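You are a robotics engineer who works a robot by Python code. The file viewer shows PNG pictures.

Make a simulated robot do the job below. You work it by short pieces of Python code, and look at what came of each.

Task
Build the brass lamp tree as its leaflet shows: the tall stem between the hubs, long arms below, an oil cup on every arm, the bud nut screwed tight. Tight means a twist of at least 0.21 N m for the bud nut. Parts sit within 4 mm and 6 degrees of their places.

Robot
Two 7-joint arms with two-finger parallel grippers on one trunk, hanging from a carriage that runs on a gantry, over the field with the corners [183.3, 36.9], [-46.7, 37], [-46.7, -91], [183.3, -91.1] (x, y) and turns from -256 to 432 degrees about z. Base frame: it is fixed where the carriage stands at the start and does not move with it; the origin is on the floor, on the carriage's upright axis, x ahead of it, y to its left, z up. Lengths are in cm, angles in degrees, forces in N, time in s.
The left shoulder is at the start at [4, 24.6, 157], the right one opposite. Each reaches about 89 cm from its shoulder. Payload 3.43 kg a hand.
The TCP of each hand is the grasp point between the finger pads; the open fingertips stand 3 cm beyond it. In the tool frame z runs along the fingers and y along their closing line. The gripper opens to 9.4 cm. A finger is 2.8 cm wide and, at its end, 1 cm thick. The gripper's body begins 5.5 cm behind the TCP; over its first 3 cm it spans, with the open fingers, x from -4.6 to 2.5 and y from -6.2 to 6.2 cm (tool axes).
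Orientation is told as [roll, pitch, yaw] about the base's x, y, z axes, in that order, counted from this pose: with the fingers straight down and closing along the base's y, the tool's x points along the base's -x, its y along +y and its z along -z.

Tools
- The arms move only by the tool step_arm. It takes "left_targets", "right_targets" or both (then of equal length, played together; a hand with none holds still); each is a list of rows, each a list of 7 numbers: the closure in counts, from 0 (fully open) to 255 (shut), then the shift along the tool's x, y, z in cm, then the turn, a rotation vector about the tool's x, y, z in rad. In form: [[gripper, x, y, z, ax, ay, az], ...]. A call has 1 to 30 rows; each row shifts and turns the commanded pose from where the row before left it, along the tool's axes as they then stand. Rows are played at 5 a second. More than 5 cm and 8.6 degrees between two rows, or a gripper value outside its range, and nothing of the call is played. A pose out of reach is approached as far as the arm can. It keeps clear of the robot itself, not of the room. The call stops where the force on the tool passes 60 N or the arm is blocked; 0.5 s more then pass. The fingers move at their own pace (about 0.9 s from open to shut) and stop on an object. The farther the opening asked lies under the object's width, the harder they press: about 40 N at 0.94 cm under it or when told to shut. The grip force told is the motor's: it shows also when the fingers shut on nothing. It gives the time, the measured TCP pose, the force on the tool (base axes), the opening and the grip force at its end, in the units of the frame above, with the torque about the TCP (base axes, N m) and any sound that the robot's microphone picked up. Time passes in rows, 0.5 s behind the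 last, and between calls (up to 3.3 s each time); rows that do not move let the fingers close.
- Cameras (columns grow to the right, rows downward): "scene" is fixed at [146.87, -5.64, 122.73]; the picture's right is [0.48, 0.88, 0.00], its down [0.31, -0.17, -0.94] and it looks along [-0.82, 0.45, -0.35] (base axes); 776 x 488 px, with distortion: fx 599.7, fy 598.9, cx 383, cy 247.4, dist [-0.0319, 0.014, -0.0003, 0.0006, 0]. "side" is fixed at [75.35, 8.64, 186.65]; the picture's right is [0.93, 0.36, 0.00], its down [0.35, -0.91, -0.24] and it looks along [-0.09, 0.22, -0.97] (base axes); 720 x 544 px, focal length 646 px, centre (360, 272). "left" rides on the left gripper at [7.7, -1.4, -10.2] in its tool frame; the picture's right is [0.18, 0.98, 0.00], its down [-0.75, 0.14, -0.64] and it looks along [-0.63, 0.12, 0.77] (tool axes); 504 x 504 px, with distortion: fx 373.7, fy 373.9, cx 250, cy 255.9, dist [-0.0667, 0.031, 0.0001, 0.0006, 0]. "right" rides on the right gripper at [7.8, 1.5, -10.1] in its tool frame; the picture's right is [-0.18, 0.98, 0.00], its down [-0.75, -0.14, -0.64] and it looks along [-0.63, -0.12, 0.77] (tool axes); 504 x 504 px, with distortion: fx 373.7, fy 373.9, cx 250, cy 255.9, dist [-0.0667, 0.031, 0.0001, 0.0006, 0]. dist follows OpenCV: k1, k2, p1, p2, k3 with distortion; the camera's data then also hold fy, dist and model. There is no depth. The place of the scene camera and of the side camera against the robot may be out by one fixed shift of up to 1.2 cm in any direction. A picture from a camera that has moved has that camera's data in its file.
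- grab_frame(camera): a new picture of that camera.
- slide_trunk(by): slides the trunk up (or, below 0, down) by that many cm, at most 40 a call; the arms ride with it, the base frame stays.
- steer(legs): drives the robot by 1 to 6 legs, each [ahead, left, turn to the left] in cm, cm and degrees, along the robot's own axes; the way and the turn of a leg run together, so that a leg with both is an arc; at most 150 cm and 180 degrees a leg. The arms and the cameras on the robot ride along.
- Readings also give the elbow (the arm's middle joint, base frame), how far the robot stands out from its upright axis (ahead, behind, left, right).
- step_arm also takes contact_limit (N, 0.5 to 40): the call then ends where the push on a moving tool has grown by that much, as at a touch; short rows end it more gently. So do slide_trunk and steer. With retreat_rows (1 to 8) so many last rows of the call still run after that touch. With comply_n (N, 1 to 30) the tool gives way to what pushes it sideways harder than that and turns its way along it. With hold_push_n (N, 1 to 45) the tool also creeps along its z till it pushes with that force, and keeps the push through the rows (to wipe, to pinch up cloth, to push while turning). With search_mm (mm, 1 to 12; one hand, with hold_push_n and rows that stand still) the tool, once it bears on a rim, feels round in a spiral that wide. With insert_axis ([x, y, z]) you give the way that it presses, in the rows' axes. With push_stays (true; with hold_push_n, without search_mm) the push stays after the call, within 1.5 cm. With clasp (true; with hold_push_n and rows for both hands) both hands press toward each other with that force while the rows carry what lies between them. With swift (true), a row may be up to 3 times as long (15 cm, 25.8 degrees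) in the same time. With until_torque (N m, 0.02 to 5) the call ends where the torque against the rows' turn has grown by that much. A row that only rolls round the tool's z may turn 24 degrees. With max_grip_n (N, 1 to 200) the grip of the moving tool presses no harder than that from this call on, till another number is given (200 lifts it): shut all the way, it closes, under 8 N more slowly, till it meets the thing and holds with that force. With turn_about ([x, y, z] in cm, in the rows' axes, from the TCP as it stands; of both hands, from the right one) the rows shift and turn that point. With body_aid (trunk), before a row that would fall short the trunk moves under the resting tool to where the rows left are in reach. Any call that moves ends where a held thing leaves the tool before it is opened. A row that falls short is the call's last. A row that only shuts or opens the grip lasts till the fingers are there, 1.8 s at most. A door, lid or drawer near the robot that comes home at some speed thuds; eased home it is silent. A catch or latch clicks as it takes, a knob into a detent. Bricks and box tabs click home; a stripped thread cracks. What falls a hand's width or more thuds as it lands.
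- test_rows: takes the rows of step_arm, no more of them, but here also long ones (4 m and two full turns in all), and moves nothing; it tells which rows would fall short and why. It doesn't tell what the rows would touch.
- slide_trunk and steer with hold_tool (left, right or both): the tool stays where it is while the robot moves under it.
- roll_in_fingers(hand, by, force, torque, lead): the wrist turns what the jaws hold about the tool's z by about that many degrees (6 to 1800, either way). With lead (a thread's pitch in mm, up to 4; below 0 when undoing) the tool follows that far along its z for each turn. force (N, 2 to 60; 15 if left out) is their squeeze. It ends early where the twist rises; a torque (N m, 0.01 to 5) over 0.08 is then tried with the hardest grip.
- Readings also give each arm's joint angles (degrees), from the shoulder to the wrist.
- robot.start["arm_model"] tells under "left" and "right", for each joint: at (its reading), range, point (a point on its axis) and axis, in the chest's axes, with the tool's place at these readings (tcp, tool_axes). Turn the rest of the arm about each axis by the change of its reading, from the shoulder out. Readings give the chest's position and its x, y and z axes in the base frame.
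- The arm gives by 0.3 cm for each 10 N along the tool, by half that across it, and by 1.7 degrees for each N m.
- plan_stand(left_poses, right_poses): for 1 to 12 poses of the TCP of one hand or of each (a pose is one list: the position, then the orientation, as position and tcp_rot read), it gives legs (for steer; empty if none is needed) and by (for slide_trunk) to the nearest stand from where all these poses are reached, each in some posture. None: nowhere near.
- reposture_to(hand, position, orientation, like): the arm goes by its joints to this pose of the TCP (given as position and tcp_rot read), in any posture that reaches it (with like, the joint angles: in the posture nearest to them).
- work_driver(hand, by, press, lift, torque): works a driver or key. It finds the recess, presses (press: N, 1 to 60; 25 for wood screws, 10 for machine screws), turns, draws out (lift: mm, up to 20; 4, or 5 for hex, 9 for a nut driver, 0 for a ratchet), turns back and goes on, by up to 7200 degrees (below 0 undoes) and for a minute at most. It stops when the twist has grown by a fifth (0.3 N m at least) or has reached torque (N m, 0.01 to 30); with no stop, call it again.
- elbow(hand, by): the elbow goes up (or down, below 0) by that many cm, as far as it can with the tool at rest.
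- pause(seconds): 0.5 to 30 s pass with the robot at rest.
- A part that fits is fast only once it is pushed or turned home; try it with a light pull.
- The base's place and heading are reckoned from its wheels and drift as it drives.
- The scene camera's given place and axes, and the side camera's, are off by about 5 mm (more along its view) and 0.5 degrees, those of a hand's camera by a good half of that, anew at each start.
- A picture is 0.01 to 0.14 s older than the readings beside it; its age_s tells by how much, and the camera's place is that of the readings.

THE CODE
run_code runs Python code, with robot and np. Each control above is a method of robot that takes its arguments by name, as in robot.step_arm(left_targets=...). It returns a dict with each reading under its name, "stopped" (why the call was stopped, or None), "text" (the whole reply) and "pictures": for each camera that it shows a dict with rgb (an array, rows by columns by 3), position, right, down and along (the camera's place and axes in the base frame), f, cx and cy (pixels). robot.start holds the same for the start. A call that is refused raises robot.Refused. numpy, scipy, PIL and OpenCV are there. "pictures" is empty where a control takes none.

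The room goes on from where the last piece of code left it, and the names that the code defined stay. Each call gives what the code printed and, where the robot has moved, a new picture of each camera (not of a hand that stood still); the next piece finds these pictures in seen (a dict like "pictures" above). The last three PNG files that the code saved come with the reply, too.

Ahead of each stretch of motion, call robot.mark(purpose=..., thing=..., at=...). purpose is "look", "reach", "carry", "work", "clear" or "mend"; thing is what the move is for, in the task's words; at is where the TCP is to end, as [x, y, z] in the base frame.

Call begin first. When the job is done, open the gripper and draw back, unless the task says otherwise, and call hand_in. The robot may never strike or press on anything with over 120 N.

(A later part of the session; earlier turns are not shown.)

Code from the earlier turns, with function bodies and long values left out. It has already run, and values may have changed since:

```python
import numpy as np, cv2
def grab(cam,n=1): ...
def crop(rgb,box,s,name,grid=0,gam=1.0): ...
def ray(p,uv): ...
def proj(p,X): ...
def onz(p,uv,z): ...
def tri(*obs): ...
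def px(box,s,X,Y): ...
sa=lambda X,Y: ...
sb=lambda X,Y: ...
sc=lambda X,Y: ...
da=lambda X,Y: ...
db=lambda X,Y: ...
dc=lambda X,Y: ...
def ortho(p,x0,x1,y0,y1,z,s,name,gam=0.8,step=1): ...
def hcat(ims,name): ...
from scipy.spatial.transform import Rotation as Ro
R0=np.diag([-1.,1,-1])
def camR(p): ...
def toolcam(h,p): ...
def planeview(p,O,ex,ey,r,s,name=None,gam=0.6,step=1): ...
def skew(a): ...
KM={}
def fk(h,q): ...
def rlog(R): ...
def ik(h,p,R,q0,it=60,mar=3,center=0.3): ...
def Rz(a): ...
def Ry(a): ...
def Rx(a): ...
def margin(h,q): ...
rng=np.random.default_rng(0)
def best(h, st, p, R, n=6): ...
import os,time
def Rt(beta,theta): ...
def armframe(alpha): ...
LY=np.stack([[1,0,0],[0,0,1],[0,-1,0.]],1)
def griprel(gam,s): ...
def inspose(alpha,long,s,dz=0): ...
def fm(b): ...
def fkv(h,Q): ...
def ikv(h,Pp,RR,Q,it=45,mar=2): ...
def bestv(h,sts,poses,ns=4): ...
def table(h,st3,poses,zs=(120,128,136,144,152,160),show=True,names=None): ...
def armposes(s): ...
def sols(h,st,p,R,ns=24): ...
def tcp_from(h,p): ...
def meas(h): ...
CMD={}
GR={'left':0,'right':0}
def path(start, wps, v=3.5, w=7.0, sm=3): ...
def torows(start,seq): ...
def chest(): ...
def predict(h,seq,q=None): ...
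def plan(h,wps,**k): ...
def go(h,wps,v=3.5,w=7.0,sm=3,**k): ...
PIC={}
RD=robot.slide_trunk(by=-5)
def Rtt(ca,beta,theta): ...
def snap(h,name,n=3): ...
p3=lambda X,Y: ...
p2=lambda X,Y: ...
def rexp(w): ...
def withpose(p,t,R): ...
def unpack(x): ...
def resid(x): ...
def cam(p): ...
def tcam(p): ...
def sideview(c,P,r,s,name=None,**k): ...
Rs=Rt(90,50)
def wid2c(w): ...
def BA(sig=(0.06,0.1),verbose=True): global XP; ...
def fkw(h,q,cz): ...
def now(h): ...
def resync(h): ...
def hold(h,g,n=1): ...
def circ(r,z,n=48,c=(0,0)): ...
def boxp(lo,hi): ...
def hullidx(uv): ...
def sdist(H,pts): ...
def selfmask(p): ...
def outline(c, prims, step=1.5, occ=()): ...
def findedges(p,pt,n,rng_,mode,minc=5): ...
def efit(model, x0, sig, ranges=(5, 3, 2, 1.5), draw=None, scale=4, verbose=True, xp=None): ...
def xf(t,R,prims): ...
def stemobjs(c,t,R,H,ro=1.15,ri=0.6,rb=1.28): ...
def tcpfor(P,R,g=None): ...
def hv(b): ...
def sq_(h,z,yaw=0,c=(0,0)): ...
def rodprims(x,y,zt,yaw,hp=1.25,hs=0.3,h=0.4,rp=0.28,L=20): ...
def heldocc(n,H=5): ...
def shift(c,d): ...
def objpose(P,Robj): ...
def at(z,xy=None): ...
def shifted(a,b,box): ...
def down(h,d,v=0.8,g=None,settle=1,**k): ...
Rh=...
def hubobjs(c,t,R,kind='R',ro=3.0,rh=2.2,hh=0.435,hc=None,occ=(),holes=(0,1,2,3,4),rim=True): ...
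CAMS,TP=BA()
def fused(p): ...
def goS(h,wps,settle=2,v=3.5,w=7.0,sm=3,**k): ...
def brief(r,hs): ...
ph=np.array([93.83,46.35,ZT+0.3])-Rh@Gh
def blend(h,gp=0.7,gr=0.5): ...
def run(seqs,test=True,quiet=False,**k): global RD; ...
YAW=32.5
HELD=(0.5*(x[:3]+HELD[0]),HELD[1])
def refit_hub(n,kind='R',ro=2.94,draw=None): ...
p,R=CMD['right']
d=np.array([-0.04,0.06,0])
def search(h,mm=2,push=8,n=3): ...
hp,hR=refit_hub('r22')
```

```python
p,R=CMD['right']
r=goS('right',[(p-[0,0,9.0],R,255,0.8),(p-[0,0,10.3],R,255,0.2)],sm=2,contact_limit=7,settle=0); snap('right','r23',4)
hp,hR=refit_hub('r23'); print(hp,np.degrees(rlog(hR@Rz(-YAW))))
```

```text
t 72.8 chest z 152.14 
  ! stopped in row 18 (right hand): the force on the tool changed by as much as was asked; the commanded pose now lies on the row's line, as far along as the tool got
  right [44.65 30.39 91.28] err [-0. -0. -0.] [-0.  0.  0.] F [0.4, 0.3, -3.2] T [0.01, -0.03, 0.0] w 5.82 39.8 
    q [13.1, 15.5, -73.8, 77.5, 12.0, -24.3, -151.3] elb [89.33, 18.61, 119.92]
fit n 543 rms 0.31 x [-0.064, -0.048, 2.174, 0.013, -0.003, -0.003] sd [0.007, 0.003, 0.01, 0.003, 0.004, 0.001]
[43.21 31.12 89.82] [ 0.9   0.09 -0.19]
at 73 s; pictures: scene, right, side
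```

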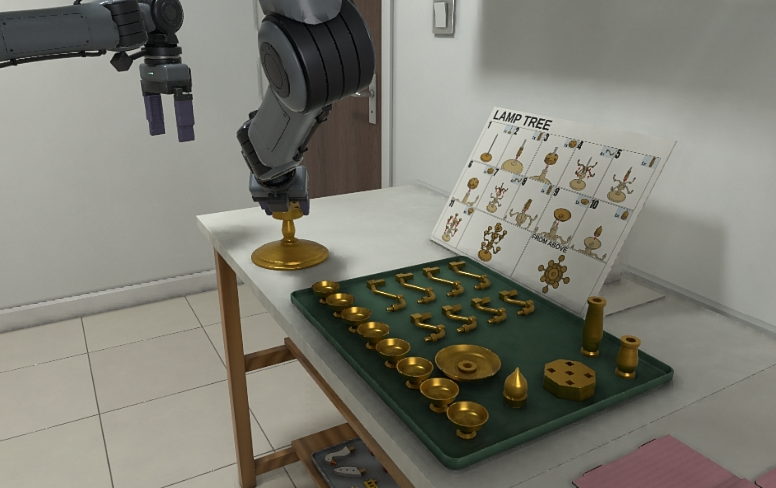

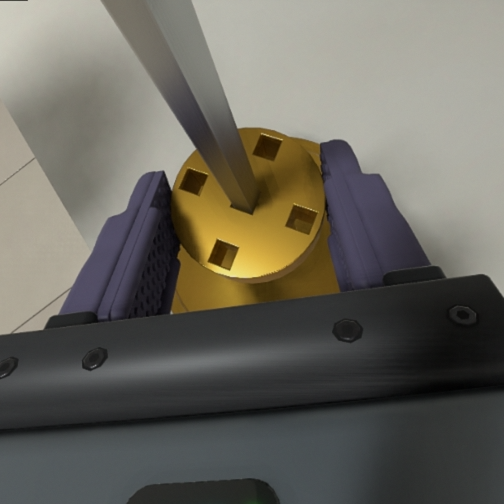

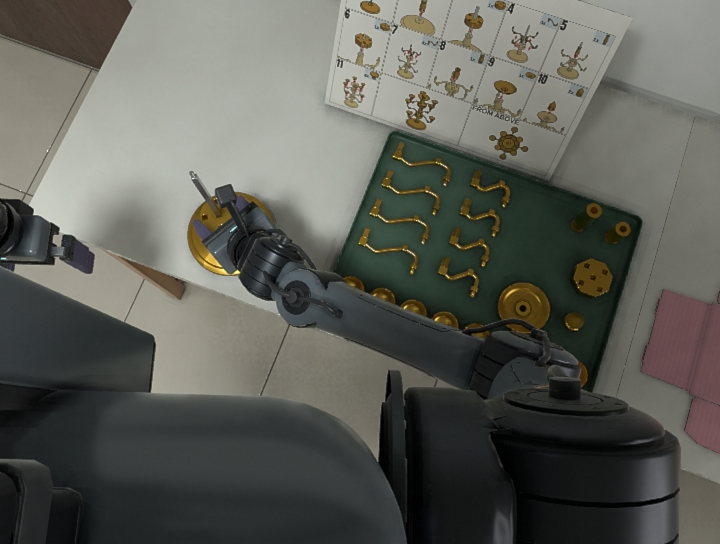

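```python
ICO=np.array([[np.cos(a)*np.cos(b),np.sin(a)*np.cos(b),np.sin(b)] for a in np.arange(12)*np.pi/6 for b in np.radians([-60,-30,0,30,60])]+[[0,0,1],[0,0,-1]])*1.02
def ring(P,T,r,n=16):
    T=T/np.linalg.norm(T); a=np.array([0,1.,0]); b=np.cross(T,a); an=np.arange(n)*2*np.pi/n
    return P+r*1.012*(np.cos(an)[:,None]*a+np.sin(an)[:,None]*b)
def fillet(pts,rs,n=4):
    out=[pts[0]]
    for A,B,C_,r in zip(pts[:-2],pts[1:-1],pts[2:],rs):
        a=B+(A-B)/np.linalg.norm(A-B)*r; c=B+(C_-B)/np.linalg.norm(C_-B)*r
        out+=[(1-s)**2*a+2*s*(1-s)*B+s*s*c for s in np.linspace(0,1,n)]
    return np.array(out+[pts[-1]])
# shape: Lp,hb,bw,w0,u1,w1,u2,w2,u3,w3,ur,wc0,wc1,wp,rt,kw,kh,kc,f1,f3
SH={True:np.array([1.8,1.4,0.65,1.15,2.45,1.62,6.95,-0.55,9.45,-0.1,9.45,1.45,2.2,3.15,0.35,0.5,0.55,-0.7,0.5,1.0]),
    False:np.array([1.8,1.4,0.65,1.15,1.6,1.7,4.35,-0.55,6.0,-0.3,6.0,1.5,2.2,3.2,0.36,0.5,0.55,-0.7,0.8,1.1])}
def armprims(sh,long,part='all'):
    Lp,hb,bw,w0,u1,w1,u2,w2,u3,w3,ur,wc0,wc1,wp,rt,kw,kh,kc,f1,f3=sh; yw=0 if long else 45
    pr=[np.vstack([sq_(0.4,0,yw),sq_(0.4,-Lp+0.15,yw),sq_(0.31,-Lp,yw)]),boxp((-bw,-bw,0),(bw,bw,hb))]
    if part=='peg': return pr
    cl=fillet([np.array(a,float) for a in((0,0,w0-0.15),(u1,0,w1),(u2,0,w2),(u3,0,w3),(ur,0,wc0))],(f1,0.2,f3))
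    Tn=np.gradient(cl,axis=0); d=np.diff(cl,axis=0); d/=np.linalg.norm(d,axis=1)[:,None]; Tn=np.vstack([d[0],d[:-1]+d[1:],d[-1]])
    rg=[ring(a,b,rt) for a,b in zip(cl,Tn)]; pr+=[np.vstack([a,b]) for a,b in zip(rg[:-1],rg[1:])]
    k=0.16; pr.append(np.vstack([boxp((-kw,-kw+k,-kh+k),(kw,kw-k,kh-k)),boxp((-kw+k,-kw,-kh+k),(kw-k,kw,kh-k)),boxp((-kw+k,-kw+k,-kh),(kw-k,kw-k,kh))])+[u2,0,kc])
    pr+=[np.vstack([circ(0.6,wc0,20,(ur,0)),circ(0.6,wc1,20,(ur,0))]),np.vstack([circ(0.3,wc1,16,(ur,0)),circ(0.3,wp-0.3,16,(ur,0)),circ(0.22,wp,16,(ur,0))])]
    return pr
def mL(x):
    pr=armprims(x[:20],True); o=[]
    for i in range(4): o.append((CAMS['r2'],xf(np.array([x[20+3*i],x[21+3*i],80.72]),Rz(x[22+3*i])@LY,pr),'gold',()))
    return o
sg=[.1,.1,.03,.1,.2,.2,.1,.1,.2,.2,.1,.1,.1,.1,.03,.05,.05,.1,.2,.2]
t=time.time()
xL=efit(mL,np.r_[SH[True],np.ravel([[64.95,38.3+5.6*i,0] for i in range(4)])],sg+[.3,.3,0.2]*4,ranges=(4,2,1.5),draw='a.png')
def mS(x):
    pr=armprims(x[:20],False); o=[]
    for i,n in((0,'r3'),(1,'r3'),(2,'r3'),(3,'r3'),(3,'r5'),(3,'r4'),(1,'r17'),(2,'r17')): o.append((CAMS[n],xf(np.array([x[20+3*i],x[21+3*i],80.72]),Rz(x[22+3*i])@LY,pr),'gold',()))
    return o
xS=efit(mS,np.r_[SH[False],np.ravel([[79.22,38.3+5.6*i,0] for i in range(4)])],sg+[.3,.3,0.2]*4,ranges=(4,2,1.5),draw='b.png'); print(time.time()-t)
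```

```text
fit n 1100 rms 0.27 x [1.717, 1.341, 0.577, 0.872, 2.59, 1.577, 6.989, -0.717, 9.461, -0.141, 9.464, 1.461, 2.093, 3.075, 0.317, 0.463, 0.562, -0.676, 0.37, 0.847, 64.931, 38.258, -0.008, 64.954, 43.875, 0.009, 64.979, 49.486, 0.08, 65.004, 55.082, 0.176] sd [0.025, 0.023, 0.007, 0.029, 0.021, 0.022, 0.012, 0.023, 0.021, 0.028, 0.01, 0.025, 0.031, 0.028, 0.002, 0.009, 0.011, 0.023, 0.058, 0.046, 0.008, 0.021, 0.114, 0.009, 0.022, 0.117, 0.009, 0.022, 0.119, 0.009, 0.022, 0.124]
fit n 2087 rms 0.31 x [1.792, 1.312, 0.595, 0.941, 1.646, 1.473, 4.361, -0.755, 5.961, -0.216, 5.952, 1.416, 2.067, 3.051, 0.334, 0.486, 0.572, -0.716, 0.595, 0.867, 79.222, 38.131, -0.105, 79.219, 43.726, 0.106, 79.223, 49.359, 0.149, 79.294, 54.994, 0.036] sd [0.011, 0.01, 0.003, 0.04, 0.02, 0.018, 0.009, 0.014, 0.015, 0.019, 0.007, 0.014, 0.015, 0.015, 0.002, 0.006, 0.007, 0.011, 0.042, 0.036, 0.008, 0.012, 0.136, 0.006, 0.009, 0.116, 0.007, 0.009, 0.12, 0.005, 0.009, 0.11]
11.614750146865845
at 73 s; pictures: a.png, b.png
```

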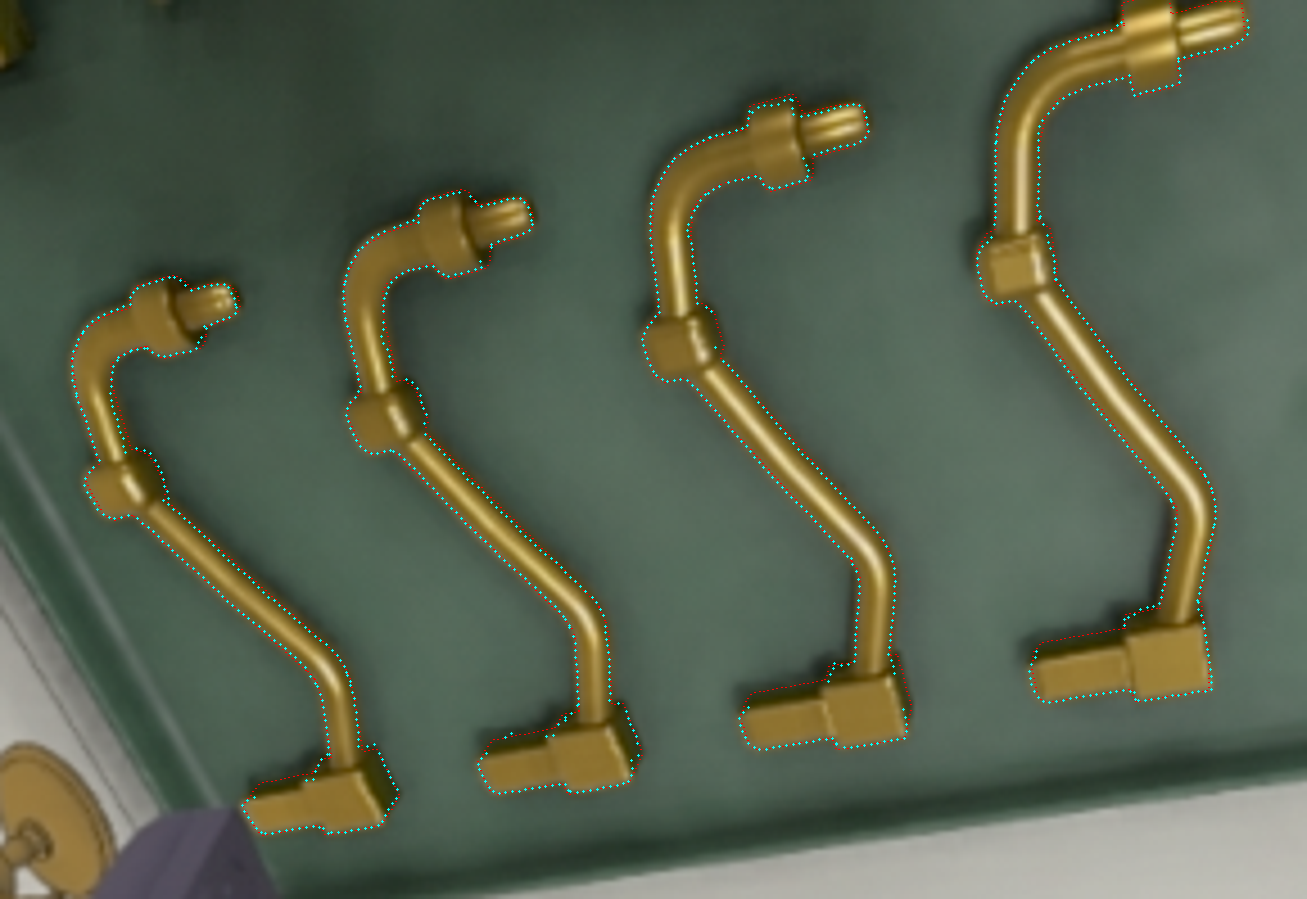

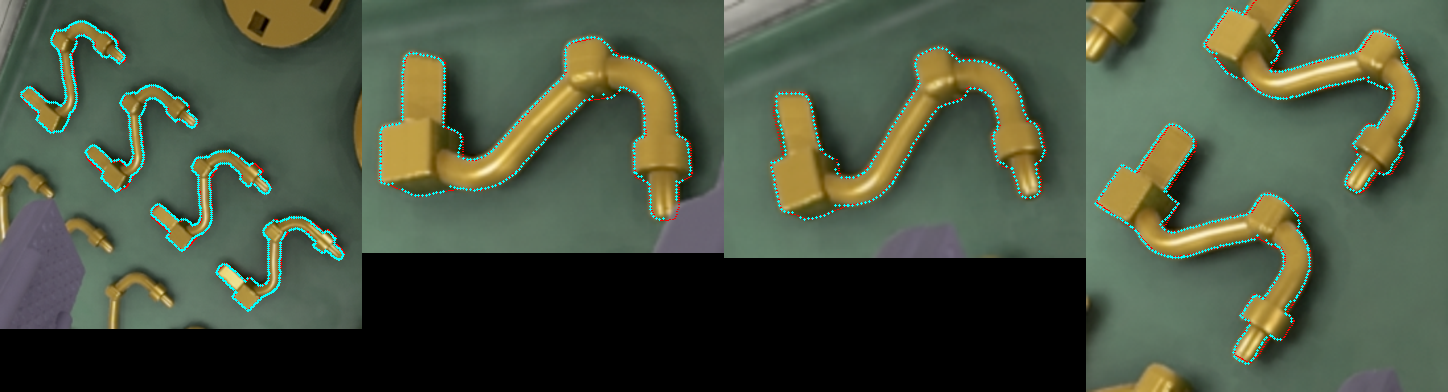

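```python
SH[True]=xL[:20].copy(); SH[False]=xS[:20].copy()
for k in SH: SH[k][2]=0.6; SH[k][14]=0.34
SH[True][0]=1.78
APOS={('L',i):np.array([xL[20+3*i],xL[21+3*i],80.7]) for i in range(4)}; APOS.update({('S',i):np.array([xS[20+3*i],xS[21+3*i],80.7]) for i in range(4)})
def grel(long,s,phi=None,clr=0.13):
    sh=SH[long]; A=np.array([sh[4],0,sh[5]]); B=np.array([sh[6],0,sh[7]]); t=(B-A)/np.linalg.norm(B-A); v=np.array([0,1.,0])
    ph=np.radians((0 if long else 15) if phi is None else phi)
    z=-(v*np.cos(ph)+t*np.sin(ph)); xo=t*np.cos(ph)-v*np.sin(ph)
    corner=(A+3.5*t if long else B-0.95*t)+v*(-0.6+clr)
    p=corner-1.37*xo-2.95*z
    x=s*xo; return p,np.stack([x,np.cross(z,x),z],1)
ZH={True:89.82,False:99.82}; AX=np.array([43.16,31.14,0])
def inspose(alpha,long,s,dz=0,phi=None):
    A=armframe(alpha); p,R=grel(long,s,phi); return AX+A@([2.2,0,0]+p)+[0,0,ZH[long]+dz],A@R
def pickpose(key,s,dz=0):
    p,R=grel(key[0]=='L',s); return APOS[key]+LY@p+[0,0,dz],LY@R
als=[32.5+45*i for i in range(8)]
def armposes(s): return [pickpose(k,s) for k in(('L',0),('L',1),('S',0),('S',1))]+[inspose(a,i%2==0,s) for i,a in enumerate(als)]
zs=(128,136,144,152)
st3s=[(64.2,-3.3,109)]+[(x,y,hd) for x in(50,57,64) for y in(-3,6,15) for hd in(50,60,70,80)]
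sts=[(*s,z) for s in st3s for z in zs]; res={}
for h in('left','right'):
    for s in(1,-1): res[h,s]=bestv(h,sts,armposes(s))[0].reshape(len(st3s),len(zs),-1)
print('now      L1 L2 S1 S2',als)
for k in res:
    for z,m in zip(zs,res[k][0]): print(k,z,m.astype(int))
sc_=[]
for i,st in enumerate(st3s):
    def v(h,j,lg,ss=(1,-1)): return max((np.minimum(res[h,s][i][:,4+j],res[h,s][i][:,0 if lg else 2]).max(),s) for s in ss)
    t=[v('left',0,True),v('left',2,True),v('right',4,True),v('left',1,False),v('right',5,False)]
    sc_.append((min(a for a,b in t),st,t))
for m,st,t in sorted(sc_,key=lambda a:-a[0])[:10]: print(st,' '.join('%3d(%+d)'%a for a in t))
```

```text
now      L1 L2 S1 S2 [32.5, 77.5, 122.5, 167.5, 212.5, 257.5, 302.5, 347.5]
('left', 1) 128 [ 2 -1 -1 -1 -1 16 51 20 29  2 -1 -1]
('left', 1) 136 [ 2 -1 -1 -1 -1  9 63 34 28 -1 -1 -1]
('left', 1) 144 [-1 -1 -1 -1 -1 -1 49 49 21 -1 -1 -1]
('left', 1) 152 [-1 -1 -1 -1 -1 -1 -1 51 10 -1 -1 -1]
('left', -1) 128 [ 2 -1 -1 -1 -1 -1 33 20 30  2 -1 -1]
('left', -1) 136 [ 2 -1 -1 -1 -1  6 42 34 25 -1 -1 -1]
('left', -1) 144 [-1 -1 -1 -1 -1 -1 44 40 20 -1 -1 -1]
('left', -1) 152 [-1 -1 -1 -1 -1 -1 -1 38 10 -1 -1 -1]
('right', 1) 128 [21 22 20 10 -1 -1 -1 -1 16 24 40 30]
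('right', 1) 136 [19 19 29 24 -1 -1 -1 -1 12 37 52 22]
('right', 1) 144 [26 29  9 28 -1 -1 -1 -1  2 38 39 11]
('right', 1) 152 [38 36 26 32 -1 -1 -1 -1 -1 34 -1 -1]
('right', -1) 128 [21  7 13 -1 -1 -1 -1 -1 16 24 -1 30]
('right', -1) 136 [19 26  8 10 -1 -1 -1 -1 13 37 42 22]
('right', -1) 144 [28 28 11 14 -1 -1 -1 -1  2 35 41 11]
('right', -1) 152 [27 31 27 26 -1 -1 -1 -1 -1 34 -1 -1]
(64, 15, 50)  38(+1)  22(-1)  20(-1)  22(+1)  24(+1)
(57, 15, 50)  36(-1)  25(+1)  26(-1)  17(+1)  25(+1)
(64, 15, 60)  34(-1)  27(+1)  19(+1)  16(+1)  25(-1)
(64, 6, 60)  22(+1)  32(+1)  16(-1)  14(+1)  24(+1)
(57, 6, 50)  32(+1)  29(+1)  15(+1)  18(+1)  12(-1)
(64, 6, 50)  29(+1)  27(+1)  11(-1)  17(-1)  19(+1)
(64, 6, 70)  19(-1)  37(+1)  15(-1)  10(-1)  25(+1)
(50, 6, 50)  28(+1)  30(+1)  20(+1)  10(+1)  22(+1)
(64, 15, 70)  23(-1)  33(+1)  19(-1)   9(-1)  27(-1)
(64, -3, 70)  13(+1)  34(-1)  11(-1)   9(+1)  24(+1)
at 73 s; pictures: none, as the robot has not moved
```

```python
def segdist_rod(A,B,ztop=107.0):
    s=np.linspace(0,1,9)[None,:,None]; P_=A[:,None]*(1-s)+B[:,None]*s
    dh=np.linalg.norm(P_[...,:2]-AX[:2],axis=2); dz=np.maximum(0,P_[...,2]-ztop)
    return np.sqrt(dh**2+dz**2).min(1)
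def clear(ptsw):
    return np.minimum.reduce([segdist_rod(ptsw[:,1],ptsw[:,3])-6.5,segdist_rod(ptsw[:,3],ptsw[:,4])-5.5,segdist_rod(ptsw[:,4],ptsw[:,5])-5.5])
def bestv(h,sts,poses,ns=8,cl=5):
    Pp=[];RR=[];O=[];RBs=[]
    for st in sts:
        Rb=Rz(st[2]); o=np.array([st[0],st[1],st[3]])
        for p,R in poses:
            Pp+= [Rb.T@(np.array(p)-o)]*ns; RR+=[Rb.T@R]*ns; O+=[o]*ns; RBs+=[Rb]*ns
    N=len(Pp); Q=np.array([15,35,-20 if h=='right' else -20,65,0,-20,0.])+rng.uniform(-1,1,(N,7))*[30,25,60,25,40,70,0]
    Q[:,6]=np.tile(np.linspace(-140,140,ns),N//ns)
    Q,e,pts=ikv(h,np.array(Pp),np.array(RR),Q,50)
    pw=np.einsum('nij,nkj->nki',np.array(RBs),pts)+np.array(O)[:,None]
    rg=KM[h]['rg']; mg=np.minimum(Q-rg[:,0],rg[:,1]-Q).min(1); mg[(e>0.15)|(clear(pw)<cl)]=-1
    mg=mg.reshape(len(sts),len(poses),ns); Q=Q.reshape(len(sts),len(poses),ns,7); i=mg.argmax(2)
    return mg.max(2),np.take_along_axis(Q,i[:,:,None,None],2)[:,:,0]
for st3 in [(62,15,55),(66,14,65),(72,12,75),(80,10,90)]:
    print(st3,'     L1 L2 S1 S2',als)
    for h,s in(('left',1),('left',-1),('right',1)):
        M,Q=bestv(h,[(*st3,z) for z in(136,144,150,156)],armposes(s))
        for z,m in zip((136,144,150,156),M): print('  ',h[0],'%+d'%s,z,' '.join('%3d'%v if v>=0 else '  .' for v in m))
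```

```text
(62, 15, 55)      L1 L2 S1 S2 [32.5, 77.5, 122.5, 167.5, 212.5, 257.5, 302.5, 347.5]
   l +1 136  20  22  18  19  43  36   2   .   .   .   2  11
   l +1 144  25  28  16  18  40  36  11   2   .   .   .   7
   l +1 150  43  39  14  15  35  30  22   7   .   .   .   .
   l +1 156  41  43   7   5  22  23  17  15   2   .   2   .
   l -1 136  15  19   .   .  35  19   2   .   .   .   .  11
   l -1 144   .   .  13  13  39  29   9   2   .   .   .   2
   l -1 150  44  42  14  15  35  30  22  10   .   .   .   .
   l -1 156  40  42   7   5  22  23  17  15   3   .   2   .
   r +1 136  19  19  24  23   .   .   .   .  29  39  15   .
   r +1 144  26  19  26  22   .   .   .   .  21  40   5   .
   r +1 150  25  17  29  21   .   .   .   .   8  35   .   .
   r +1 156  20   9  24  12   .   .   .   .   .  27   .   .
(66, 14, 65)      L1 L2 S1 S2 [32.5, 77.5, 122.5, 167.5, 212.5, 257.5, 302.5, 347.5]
   l +1 136   .  22  14   .  29  33   9   .   2   .   .   2
   l +1 144  26  24  13  14  23  30  16   5   .   .   .   .
   l +1 150  42  41  13  13  18  25  27   8   .   .   .   .
   l +1 156  41  41   7   .   .  19  17  17   5   .   2   .
   l -1 136   .  20  12  14  29  27   6   .   2   .   .   2
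   l -1 144  17  20  14  14  23  30  14   5   .   .   .   .
   l -1 150  42  39  13  13  18  25  27   8   .   .   .   .
   l -1 156  41  41   7   .   .  18  17  17   7   .   2   .
   r +1 136  19  20  25  25   .   .   .   .  17  37  17   .
   r +1 144  26  20  25  23   .   .   .   .   8  34   7   .
   r +1 150  24  18  22  27   .   .   .   .   .  29   .   .
   r +1 156  20  11  30  19   .   .   .   .   .  21   .   .
(72, 12, 75)      L1 L2 S1 S2 [32.5, 77.5, 122.5, 167.5, 212.5, 257.5, 302.5, 347.5]
   l +1 136  16  23  14  16   6  23  15   7   4   .   .   2
   l +1 144  29  27  15  13  11  20  26   8   9   .   .   .
   l +1 150  37  36  16  14  12  16  30  12   6   .   4   .
   l +1 156  44  42  10   4   .   7   .  22   6   .   5   .
   l -1 136  22  22   6   6   6  23   9   7   4   .   .   .
   l -1 144  34  30  17  15   .  20  23   8   6   .   .   .
   l -1 150  33  31  16  14   8  15  29  12   3   .   .   .
   l -1 156  44  42  10   4   .   7   .  22   4   .   5   .
   r +1 136  19  17  26  26   .   .   .   .   .  27  14   .
   r +1 144  22  17  30  28   .   .   .   .   .  24   3   .
   r +1 150  21  15  33  30   .   .   .   .   .  18   .   .
   r +1 156  15   5  31  22   .   .   .   .   .   7   .   .
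(80, 10, 90)      L1 L2 S1 S2 [32.5, 77.5, 122.5, 167.5, 212.5, 257.5, 302.5, 347.5]
   l +1 136  22  23  13  12   2   7  38  13   8   8   .   .
   l +1 144  29  27  17  13   .   4  32  17  19   2   .   .
   l +1 150  35  32  17  13   .   .  19  23  22   2   5   .
   l +1 156  43  39  11   .   .   .   .  32  17   .   8   .
   l -1 136  22  22   5  13   .   8  32  14   7   8   .   .
   l -1 144  36  31  18  15   .   5  31  17  18   2   .   .
   l -1 150  43  39  17  13   .   .  18  24  14   2   2   .
   l -1 156  43  38  12   .   .   .   .  32  15   .   8   .
   r +1 136  18  14  27  28   .   .   .   .   .  15  11   .
   r +1 144  18  15  30  31   .   .   .   .   .  10   .   .
   r +1 150  16  12  37  34   .   .   .   .   .   .   .   .
   r +1 156   8   .  33  26   .   .   .   .   .   .   .   .
at 73 s; pictures: none, as the robot has not moved
```

```python
def sim(h,q,seq,o,Rb,Wj=np.ones(7),kc=0.0,qr=None):
    m=KM[h]; lo,hi=m['rg'].T; mid=(lo+hi)/2 if qr is None else qr; out=[]; q=np.array(q,float)
    for p,R,g in seq:
        pc=Rb.T@(p-o); Rc=Rb.T@R
        for k in range(4):
            t,Rk,pts,axs=fk(h,q); e=np.r_[pc-t,20*rlog(Rc@Rk.T)]; J=np.vstack([np.cross(axs,t-pts).T,20*axs.T])
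            w=Wj*np.clip(np.minimum(q-lo,hi-q)/10,0.02,1); Jw=J*w; A=np.linalg.inv(Jw@J.T+0.3*np.eye(6))
            g_=-kc*np.radians(q-mid)*(k==0)
            q=np.clip(q+np.degrees(g_+Jw.T@A@(e-J@g_)),lo+1,hi-1)
        t,Rk,pts,axs=fk(h,q); out.append((q.copy(),np.linalg.norm(np.r_[pc-t,20*rlog(Rc@Rk.T)]),pts@Rb.T+o))
    return out
o,Rb=chest()
def P_(n): return (*PIC[n]['cmd'],0)
tests=[('r1','r2',[([58,43,103],Rtt(320,100,4))]),('r2','r3',[]),('r3','r4',[]),('r4','r5',[]),('r7','r8',[(PIC['r7']['cmd'][0]+[0,-0.5,6],Rs),(PIC['r7']['cmd'][0]+[-6,-6,17],Rt(98,50))]),('r8','r9',[]),('r10','r14',[]),('r16','r17',[([62,30,95],Rt(152,50)),(ph-12*Rh[:,2]+[-4,0,1],Rh)])]
for a,b,mid in tests:
    sq=path(P_(a),mid+[PIC[b]['cmd']])
    print(a,b,PIC[a]['q'][:3],'->',PIC[b]['q'][:3],*[sim('right',PIC[a]['q'],sq,o,Rb,kc=kc)[-1][0][:3].round(0) for kc in(0,0.02,0.06)])
```

```text
r1 r2 [ 28.2 -14.3 -24.7] -> [-11.8   5.6  -2.4] [-12.   6.  -3.] [-12.   6.  -3.] [-13.   6.  -4.]
r2 r3 [-11.8   5.6  -2.4] -> [-25.9  54.  -19. ] [-26.  54. -19.] [-24.  57. -22.] [-20.  60. -29.]
r3 r4 [-25.9  54.  -19. ] -> [-14.5  55.  -43.1] [-15.  55. -43.] [-12.  56. -47.] [ -8.  59. -54.]
r4 r5 [-14.5  55.  -43.1] -> [ -3.7  42.9 -50.1] [ -4.  43. -50.] [ -3.  44. -52.] [ -1.  45. -56.]
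r7 r8 [  2.7  36.9 -50.4] -> [  3.8  44.7 -59.3] [  4.  45. -60.] [  8.  46. -64.] [ 12.  48. -69.]
r8 r9 [  3.8  44.7 -59.3] -> [ 12.7  34.2 -62.5] [ 12.  34. -62.] [ 15.  35. -65.] [ 19.  37. -70.]
r10 r14 [ 16.3  24.9 -65. ] -> [ 15.7  12.7 -73.6] [ 15.  13. -72.] [ 18.  13. -78.] [ 22.  14. -87.]
r16 r17 [ 12.7  22.3 -74. ] -> [ -5.8  58.8 -62.9] [ -6.  58. -62.] [ -4.  59. -67.] [ -2.  59. -70.]
at 73 s; pictures: none, as the robot has not moved
```

```python
def handpts(h,w):
    P_=[];nm=[]
    def add(n,pts,r): 
        for p in pts: P_.append([*p,r]); nm.append(n)
    g=lambda *a:np.array(np.meshgrid(*a)).reshape(3,-1).T
    add('fing',g([-1.3,0,1.3],[s*(w/2+d) for s in(-1,1) for d in(0.1,0.9)],[2.85,2,1,0]),0.1)
    add('fing',g([-1.3,0,1.3],[s*(w/2+d) for s in(-1,1) for d in(0.1,1.5)],[-0.5,-1.7,-3,-4.3,-5.5]),0.1)
    yb=max(5.7,w/2+1.6)-0.5
    add('body',g([-2,0,2],np.linspace(-yb,yb,9),[-6,-7.5,-9,-10.5]),0.5)
    add('box',g([-4.1,-3],[-1.4,0,1.4],[-6,-7.5,-9,-10.5]),0.5)
    sy=1 if h=='right' else -1
    add('cam',[[8.1,1.6*sy,-11.3]],2.2); add('cam',[[6,0.8*sy,-12.5],[4.5,0.3*sy,-13]],1.2)
    add('wrist',[[0,0,-13]],4.6); add('wrist',[[0,0,-19]],6.2)
    return np.array(P_),nm
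def capd(P_,A,B,r):
    A=np.array(A,float);B=np.array(B,float); s=np.clip((P_-A)@(B-A)/((B-A)@(B-A)),0,1); return np.linalg.norm(P_-A-s[:,None]*(B-A),axis=1)-r
def cyld(P_,c,r,z0,z1):
    a=np.linalg.norm(P_[:,:2]-np.array(c)[:2],axis=1)-r; b=np.maximum(z0-P_[:,2],P_[:,2]-z1); return np.hypot(np.maximum(a,0),np.maximum(b,0))+np.minimum(np.maximum(a,b),0)
def boxd(P_,lo,hi):
    d=np.maximum(np.array(lo)-P_,P_-np.array(hi)); return np.linalg.norm(np.maximum(d,0),axis=1)+np.minimum(d.max(1),0)
LB=Rx(60.6)
OB={'table':lambda P_:boxd(P_,(8,21,76),(200,83,79.8)),'tray':lambda P_:boxd(P_,(62,24,79),(108,58,80.1)),
 'leaf':lambda P_:boxd((P_-[49,59.6,80])@LB,(0,0,-0.5),(42.5,30.5,0)),'wall':lambda P_:83-P_[:,1],
 'rod':lambda P_:cyld(P_,AX,0.57,80,106.9),'base':lambda P_:np.minimum(cyld(P_,AX,7.2,79,81.2),cyld(P_,AX,4,79,82.8)),'stem1':lambda P_:cyld(P_,AX,1.3,82,87.8),'hubR':lambda P_:cyld(P_,AX,2.95,87.8,89.8),
 'stemT':lambda P_:cyld(P_,(98.28,53.42),1.3,80,88.1),'stem2':lambda P_:cyld(P_,(104.28,53.42),1.3,80,85.1),'hubO':lambda P_:cyld(P_,(102.73,44.89),3.3,80,82.1),
 'nut':lambda P_:cyld(P_,(103.3,36.2),1.4,80,84.8),'dish':lambda P_:cyld(P_,(93.75,36.2),4.2,80,81.6)}
CUPS=[np.array([66.27+5.4*i,28.5]) for i in range(8)]
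for i,c_ in enumerate(CUPS): OB['cup%d'%i]=lambda P_,c_=c_:cyld(P_,c_,2.3,80,82.8)
def armcaps(t,R,long):
    sh=SH[long]; pts=np.array([(0,0,-1.5),(0,0,0.8),(sh[4],0,sh[5]),(sh[6],0,sh[7]),(sh[10],0,0),(sh[10],0,2.8)])@R.T+t
    return pts,[0.6,0.36,0.36,0.5,0.5]
def armob(t,R,long):
    pts,rs=armcaps(t,R,long); return lambda P_:np.minimum.reduce([capd(P_,a,b,r) for a,b,r in zip(pts[:-1],pts[1:],rs)])
for k,p in APOS.items(): OB['%s%d'%k]=armob(p,LY,k[0]=='L')
def c2w(g): return float(np.clip(10.2-0.04316*g,0,9.4))
def check(h,seq,q=None,st=None,held=None,w=None,skip=(),every=4,show=True):
    o,Rb=chest() if st is None else (np.array([st[0],st[1],st[3]]),Rz(st[2]))
    S=sim(h,RD[h+'_joint angles'] if q is None else q,seq,o,Rb); worst={}; rg=KM[h]['rg']
    for i,((p,R,g),(qq,e,pw)) in enumerate(zip(seq,S)):
        H,nm=handpts(h,c2w(g) if w is None else w); W=H[:,:3]@R.T+p; rr=list(H[:,3]); nm=list(nm); ex=[]
        for n,a,b,r0,r1 in(('upper',1,3,6.5,6.5),('fore',3,4,6,4.8),('fore',4,5,5.6,5.6)):
            for s in np.linspace(0,1,7): ex.append(pw[a]*(1-s)+pw[b]*s); rr.append(r0+(r1-r0)*s); nm.append(n)
        if held is not None:
            for a in held: ex.append(R@a[:3]+p); rr.append(a[3]); nm.append('held')
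        W=np.vstack([W,ex]); rr=np.array(rr); nm=np.array(nm)
        for k,f in OB.items():
            if k in skip: continue
            d=f(W)-rr
            for n in set(nm[d<4]):
                m=d[nm==n].min()
                if m<worst.get((n,k),(9,))[0]: worst[n,k]=(m,i)
    mg=np.array([np.minimum(a-rg[:,0],rg[:,1]-a) for a,_,_ in S]); i,j=np.unravel_index(mg.argmin(),mg.shape)
    if show:
        print(' rows',len(seq),'min margin %.0f (j%d row %d)'%(mg.min(),j+1,i),'max err %.2f'%max(e for _,e,_ in S),'end q',S[-1][0].round(0),'elbow',S[-1][2][3].round(0),'max dq %.0f'%np.abs(np.diff([a for a,_,_ in S],axis=0)).max())
        print('   near:',', '.join('%s-%s %.1f@%d'%(*k,*v) for k,v in sorted(worst.items(),key=lambda a:a[1][0])[:9]))
    return S[-1][0]
def heldarm(long,s):
    p,R=grel(long,s); pts,rs=armcaps(np.zeros(3),np.eye(3),long); out=[]
    for a,b,r in zip(pts[:-1],pts[1:],rs):
        for f in np.linspace(0,1,5): out.append([*(R.T@(a+(b-a)*f-p)),r])
    return np.array(out)
p,R=CMD['right']; stA=(64.2,-3.3,109.05)
pp,Rp=pickpose(('L',0),1)
s1=path((p,R,wid2c(7.2)),[(p-5.5*R[:,2],R)],v=2.5)
s2=path(s1[-1],[([56,29,99],Rtt(120,140,35),wid2c(5)),(pp+[0,0,13],Rp,wid2c(2.4))]); q=check('right',s1+s2)
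s3=path((pp+[0,0,6],Rp,wid2c(2.2)),[(pp,Rp)]); q=check('right',s3,q,(*stA,145),skip=('L0',))
pi_,Ri=inspose(302.5,True,1)
s4=path(s3[-1][:2]+(255,),[(pp+[0,0,6],Rp,255,2),(pi_+[7,-4,9],Ri),(pi_+[0,0,5],Ri),(pi_,Ri)]); q=check('right',s4,q,(*stA,145),held=heldarm(True,1),w=0.7,skip=('L0',))
```

```text
rows 26 min margin 19 (j7 row 4) max err 0.00 end q [  -9.    2.  -15.   99.   19.  -90. -102.] elbow [ 87.   7. 118.] max dq 5
   near: fing-hubR 0.6@0, fing-stem1 2.5@0, cam-rod 3.0@0, fing-rod 3.0@1
 rows 4 min margin 22 (j2 row 3) max err 0.00 end q [  -8.   -1.  -11.   88.   17.  -80. -104.] elbow [ 85.   7. 111.] max dq 4
   near: fing-tray 0.1@3, fing-table 0.4@3, fing-L1 2.5@3
 rows 24 min margin 1 (j6 row 9) max err 28.32 end q [  29.  -22.   54.   28.   69. -114. -144.] elbow [ 71.  22. 118.] max dq 22
   near: held-hubR -1.3@23, held-stem1 0.4@23, held-tray 0.7@0, fing-tray 0.8@0, held-table 1.0@0, held-rod 1.0@22, fing-table 1.1@0, held-L1 1.8@0, fing-hubR 1.9@23
at 73 s; pictures: none, as the robot has not moved
```

```python
def manifold(h,st,p,R,ns=60,minm=8):
    Rb=Rz(st[2]); o=np.array([st[0],st[1],st[3]])
    Q=np.array([25,35,-30,65,0,-10,0.])+rng.uniform(-1,1,(ns,7))*[45,40,100,25,50,80,160]
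    Pp=np.tile(Rb.T@(np.array(p)-o),(ns,1)); RR=np.tile(Rb.T@R,(ns,1,1))
    for _ in range(5): Q,e,pts=ikv(h,Pp,RR,Q,7)
    rg=KM[h]['rg']; mg=np.minimum(Q-rg[:,0],rg[:,1]-Q).min(1); out=[]
    for i in np.argsort(-mg):
        if e[i]<0.1 and mg[i]>minm and all(abs(Q[i]-q).max()>14 for q,_,_ in out): out.append((Q[i],mg[i],pts[i]@Rb.T+o))
    return sorted(out,key=lambda a:a[0][2])
def showm(nm,*a,**k):
    print(nm)
    for q,m,pts in manifold(*a,**k): print('   ',q.round(0),'m%.0f'%m,'elbow',pts[3].round(0),'cl %.0f'%clear(pts[None])[0])
st=(*stA,145)
showm('pick',"right",st,pp+[0,0,3],Rp,minm=14); showm('ins','right',st,pi_+[0,0,2],Ri,minm=14)
```

```text
pick
    [  71.   28. -127.   91.  -44.  -18.   53.] m20 elbow [ 90.  40. 133.] cl 22
    [  62.   33. -112.   90.  -52.  -24.   46.] m32 elbow [ 93.  38. 130.] cl 22
    [ 50.  36. -95.  89. -59. -31.  37.] m25 elbow [ 95.  35. 126.] cl 22
    [ 40.  36. -79.  88. -65. -37.  31.] m19 elbow [ 96.  32. 123.] cl 22
    [  -6.   -2.  -16.   91.   43.  -84. -126.] m21 elbow [ 84.   7. 111.] cl 20
    [  -8.   -0.  -15.   93.   27.  -85. -111.] m23 elbow [ 86.   7. 111.] cl 21
    [ -9.   1. -12.  94.   6. -86. -93.] m24 elbow [ 87.   7. 111.] cl 22
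    [ -7.   3.  -7.  93. -27. -85. -64.] m26 elbow [ 88.   8. 111.] cl 22
    [ -3.   6.  -6.  90. -53. -83. -39.] m29 elbow [ 89.  11. 111.] cl 22
ins
    [  43.   19. -116.   59.   25.   57.  115.] m31 elbow [ 87.  31. 120.] cl 17
    [  41.   21. -107.   61.    9.   58.  103.] m40 elbow [ 88.  31. 120.] cl 17
    [ 38.  21. -98.  61.  -6.  58.  92.] m44 elbow [ 89.  30. 119.] cl 17
    [ 35.  21. -89.  59. -23.  57.  79.] m44 elbow [ 88.  29. 118.] cl 17
    [ 32.  19. -80.  56. -37.  56.  68.] m42 elbow [ 88.  28. 117.] cl 17
    [ 30.  14. -67.  47. -59.  50.  50.] m25 elbow [ 85.  27. 116.] cl 17
at 73 s; pictures: none, as the robot has not moved
```

```python
def stnow(): o,Rb=chest(); return (o[0],o[1],np.degrees(np.arctan2(Rb[1,0],Rb[0,0])),o[2])
def fks(h,q,st): t,R=fk(h,np.array(q,float))[:2]; Rb=Rz(st[2]); return Rb@t+[st[0],st[1],st[3]],Rb@R
def near(h,st,p,R,q):
    Rb=Rz(st[2]); o=np.array([st[0],st[1],st[3]]); return sim(h,q,[(p,R,0)]*8,o,Rb)[-1][0]
def jwps(h,st,q0,q1,n=6,bump=(0,0,0),straight=0.0):
    a,b=fks(h,q0,st)[0],fks(h,q1,st)[0]; out=[]
    for s in np.linspace(0,1,n+1)[1:-1]:
        p,R=fks(h,np.array(q0)*(1-s)+np.array(q1)*s,st); p=p*(1-straight)+straight*(a*(1-s)+b*s)
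        out.append((p+np.array(bump)*4*s*(1-s),R))
    return out
stA=(64.2,-3.3,109.05); st152=(*stA,152.15); st145=(*stA,145.15)
p,R=CMD['right']
s1=path((p,R,wid2c(7.2)),[(p-6*R[:,2],R)],v=2.5); q1=check('right',s1)
tgt=(pp+[0,0,13],Rp); showm('pre','right',st152,*tgt,minm=12)
for qs in([62,35,-105,100,-55,-30,40],[75,30,-125,100,-45,-20,50]):
    qt=near('right',st152,*tgt,qs)
    for stg in(0,1):
        w_=jwps('right',st152,q1,qt,straight=stg); s2=path(s1[-1],w_+[tgt+(wid2c(2.4),)]); print(qt.round(0),stg,[a[0].round(0).tolist() for a in w_]); q=check('right',s2,q1)
```

```text
rows 5 min margin 19 (j7 row 4) max err 0.00 end q [  10.   24.  -75.   93.   15.  -30. -153.] elbow [ 95.  18. 121.] max dq 5
   near: fing-hubR 0.6@0, fing-stem1 2.6@0, fing-rod 3.0@0, cam-rod 3.0@0
pre
    [  77.   28. -131.   97.  -44.  -16.   58.] m16 elbow [ 89.  41. 143.] cl 23
    [  66.   34. -113.   95.  -54.  -23.   49.] m30 elbow [ 93.  39. 139.] cl 23
    [ 54.  37. -96.  94. -62. -30.  43.] m22 elbow [ 96.  36. 135.] cl 23
    [  -6.    3.  -20.   97.   44.  -90. -122.] m25 elbow [ 87.   8. 118.] cl 21
    [  -8.    3.  -17.   99.   28.  -90. -109.] m25 elbow [ 87.   7. 118.] cl 23
    [ -9.   2. -13.  99.  11. -90. -96.] m25 elbow [ 87.   7. 118.] cl 23
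    [ -9.   2. -10. 100.  -5. -90. -84.] m25 elbow [ 87.   6. 118.] cl 23
    [ -8.   0.  -3.  98. -34. -90. -62.] m23 elbow [ 87.   7. 118.] cl 23
    [ -2.  -0.   2.  92. -71. -90. -30.] m13 elbow [ 85.  10. 118.] cl 23
[  60.   36. -105.   95.  -58.  -26.   46.] 0 [[48.0, 27.0, 95.0], [49.0, 27.0, 95.0], [52.0, 28.0, 94.0], [57.0, 30.0, 94.0], [63.0, 33.0, 94.0]]
 rows 23 min margin 1 (j5 row 21) max err 0.00 end q [  1.   0.   2.  89. -83. -90. -18.] elbow [ 85.  12. 118.] max dq 7
   near: fing-hubR 2.8@4, fing-rod 3.2@9
[  60.   36. -105.   95.  -58.  -26.   46.] 1 [[52.0, 30.0, 95.0], [56.0, 31.0, 96.0], [59.0, 33.0, 96.0], [62.0, 35.0, 96.0], [66.0, 36.0, 96.0]]
 rows 23 min margin 1 (j5 row 21) max err 0.22 end q [ 20.  29. -43.  89. -83. -55.  23.] elbow [ 96.  25. 124.] max dq 9
   near: fing-rod 3.9@1
[  73.   30. -125.   96.  -48.  -19.   55.] 0 [[46.0, 26.0, 97.0], [46.0, 25.0, 96.0], [49.0, 25.0, 96.0], [54.0, 28.0, 94.0], [61.0, 32.0, 94.0]]
 rows 24 min margin 1 (j5 row 21) max err 0.49 end q [  1.  -0.   2.  89. -83. -90. -18.] elbow [ 85.  12. 118.] max dq 10
   near: fing-rod 1.9@3, fing-hubR 2.5@4
[  73.   30. -125.   96.  -48.  -19.   55.] 1 [[52.0, 30.0, 95.0], [56.0, 31.0, 96.0], [59.0, 33.0, 96.0], [62.0, 35.0, 96.0], [66.0, 36.0, 96.0]]
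 rows 24 min margin 1 (j5 row 22) max err 0.09 end q [ 20.  29. -43.  89. -83. -55.  23.] elbow [ 96.  25. 124.] max dq 9
   near: fing-rod 4.0@1
at 73 s; pictures: none, as the robot has not moved
```

```python
_sim=sim
def checkj(h,q0,q1,st=None,g=None,n=20,**k):
    global sim
    st=stnow() if st is None else st; Rb=Rz(st[2]); o=np.array([st[0],st[1],st[3]]); g=GR[h] if g is None else g
    Q=[np.array(q0)*(1-s)+np.array(q1)*s for s in np.linspace(0,1,n+1)]
    seq=[(*fks(h,q,st),g) for q in Q]; S=[(q,0,fk(h,q)[2]@Rb.T+o) for q in Q]
    sim=lambda *a,**kk:S
    try: check(h,seq,q0,st,**k)
    finally: sim=_sim
    print('   tcp',[a[0].round(0).astype(int).tolist() for a in seq[::4]])
p,R=CMD['right']
s1=path((p,R,wid2c(7.2)),[(p-4*R[:,2],R),(p-9*R[:,2]+1.5*hv(332),R,wid2c(4))],v=2.5); q1=check('right',s1)
qt=near('right',st152,*tgt,[62,35,-105,100,-55,-30,40]); checkj('right',q1,qt,g=wid2c(4))
q=check('right',s3,qt,st145,skip=('L0',))
for wp in ([(pi_+[7,-4,9],Ri)],[]):
    s4=path(s3[-1][:2]+(255,),[(pp+[0,0,6],Rp,255,2)]+wp+[(pi_+[2,-2,6],Ri),(pi_+[0,0,3],Ri),(pi_,Ri)]); check('right',s4,q,st145,held=heldarm(True,1),w=0.7,skip=('L0',))
```

```text
rows 7 min margin 17 (j7 row 6) max err 0.00 end q [   7.   30.  -75.  101.   18.  -32. -155.] elbow [ 98.  18. 122.] max dq 5
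   near: fing-hubR 0.6@0, fing-stem1 2.6@0, fing-rod 3.0@1, cam-rod 3.0@0
 rows 21 min margin 17 (j7 row 0) max err 0.00 end q [  60.   36. -105.   95.  -58.  -26.   46.] elbow [ 95.  38. 137.] max dq 10
   near: 
   tcp [[52, 26, 97], [50, 26, 97], [52, 26, 96], [56, 28, 94], [62, 32, 94], [69, 38, 96]]
 rows 4 min margin 27 (j5 row 0) max err 0.00 end q [  55.   32. -107.   84.  -50.  -25.   39.] elbow [ 93.  37. 127.] max dq 4
   near: fing-tray 0.1@3, fing-table 0.4@3, fing-L1 2.5@3
 rows 24 min margin 26 (j5 row 4) max err 0.00 end q [ 33.  15. -85.  49. -34.  60.  69.] elbow [ 86.  28. 117.] max dq 11
   near: held-hubR -1.3@23, held-stem1 0.4@23, held-tray 0.7@0, fing-tray 0.8@0, held-table 1.0@0, held-rod 1.0@23, fing-table 1.1@0, held-L1 1.8@0, fing-hubR 1.9@23
 rows 22 min margin 26 (j5 row 4) max err 0.00 end q [ 33.  14. -82.  47. -39.  60.  65.] elbow [ 85.  28. 117.] max dq 9
   near: held-hubR -1.3@21, held-stem1 0.4@21, held-tray 0.7@0, fing-tray 0.8@0, held-table 1.0@0, held-rod 1.0@21, fing-table 1.1@0, held-L1 1.8@0, fing-hubR 1.9@21
at 73 s; pictures: none, as the robot has not moved
```

```python
def repost(h,p,R,like,quiet=False):
    global RD
    e=Ro.from_matrix(R@R0.T).as_euler('xyz',degrees=True)
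    r=robot.reposture_to(hand=h,position=[float(a) for a in p],orientation=[float(a) for a in e],like=[float(a) for a in like]); RD=r
    CMD[h]=(np.array(p,float),R)
    if not quiet or r['stopped']: brief(r,[h])
    blend(h,0.5,0.3); return r
def slide(by,**k):
    global RD
    z0=RD['chest position'][2]; r=robot.slide_trunk(by=by,**k); RD=r
    for h in CMD:
        if k.get('hold_tool') not in(h,'both'): CMD[h]=(CMD[h][0]+[0,0,by],CMD[h][1])
    brief(r,CMD)
    for h in CMD: blend(h,0.5,0.3)
    return r
print(Ro.from_matrix(CMD['right'][1]@R0.T).as_euler('xyz',degrees=True),RD['right_tcp_rot'])
p,R=CMD['right']
robot.mark(purpose='clear',thing='round hub',at=(p-9*R[:,2]).tolist())
run({'right':hold('right',wid2c(7.4),1)},quiet=True); snap('right','r24',4)
goS('right',[(p-5*R[:,2],R),(p-9*R[:,2]+1.5*hv(332),R,wid2c(2.2))],v=2.2,settle=1); snap('right','r25',4)
for n in('r24','r25'):
    c=cam(n); ro_=[np.vstack([sq_(0.42,89.8,YAW,AX[:2]),sq_(0.42,min(106,c['position'][2]-2),YAW,AX[:2])])]
    x=efit(lambda x:hubobjs(c,x[:3],Rz(x[3]),'R',2.94,2.2,0.436,0.44,occ=ro_,holes=(1,2,3,4)),[43.17,31.13,89.8,32.5],[.3,.3,.3,3],draw='a.png' if n=='r25' else None)
robot.mark(purpose='reach',thing='long arm',at=pp.tolist())
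repost('right',*tgt,qt)
slide(-7); snap('right','r26',4)
```

```text
[ -0.18  49.51 -28.73] [-0.2, 49.5, -28.7]
t 75.4 chest z 152.15
  right [52.02 26.36 97.18] err [ 0.02 -0.07  0.06] [-0.1  -0.12  0.07] F [0.3, 0.3, -0.3] T [0.01, -0.01, 0.01] w 2.58 0.1 
    q [7.5, 30.5, -75.9, 101.5, 17.8, -32.0, -154.8] elb [98.31, 17.94, 121.64]
fit n 520 rms 0.34 x [43.219, 31.119, 89.841, 32.437] sd [0.003, 0.002, 0.008, 0.075]
fit n 326 rms 0.23 x [43.229, 31.091, 89.999, 32.542] sd [0.013, 0.006, 0.019, 0.131]
t 80.0 chest z 152.08
  right [69.47 37.71 96.14] err [ 0.06  0.04 -0.04] [-0.    0.05 -0.16] F [0.1, -0.4, 0.3] T [0.0, -0.02, 0.05] w 2.58 0.0 
    q [57.9, 36.6, -101.6, 94.4, -59.7, -27.5, 44.6] elb [95.01, 37.19, 136.21]
t 81.4 chest z 145.37
  left [29.09 14.1  98.31] err [-0.06  0.02  0.01] [ 0.07 -0.02 -0.01] F [0.6, 1.1, 0.3] T [-0.01, -0.03, 0.02] w 9.39 0.0 
    q [-25.8, -1.2, 4.4, 126.8, 4.4, -101.0, -8.9] elb [43.76, -18.42, 113.58]
  right [69.47 37.76 89.29] err [0.03 0.08 0.13] [ 0.05  0.01 -0.07] F [0.0, -0.6, -0.4] T [-0.02, 0.02, 0.0] w 2.58 0.1 
    q [58.1, 36.4, -102.1, 94.1, -59.3, -27.3, 44.5] elb [95.11, 37.27, 129.38]
at 81 s; pictures: scene, right, left, side, a.png
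```

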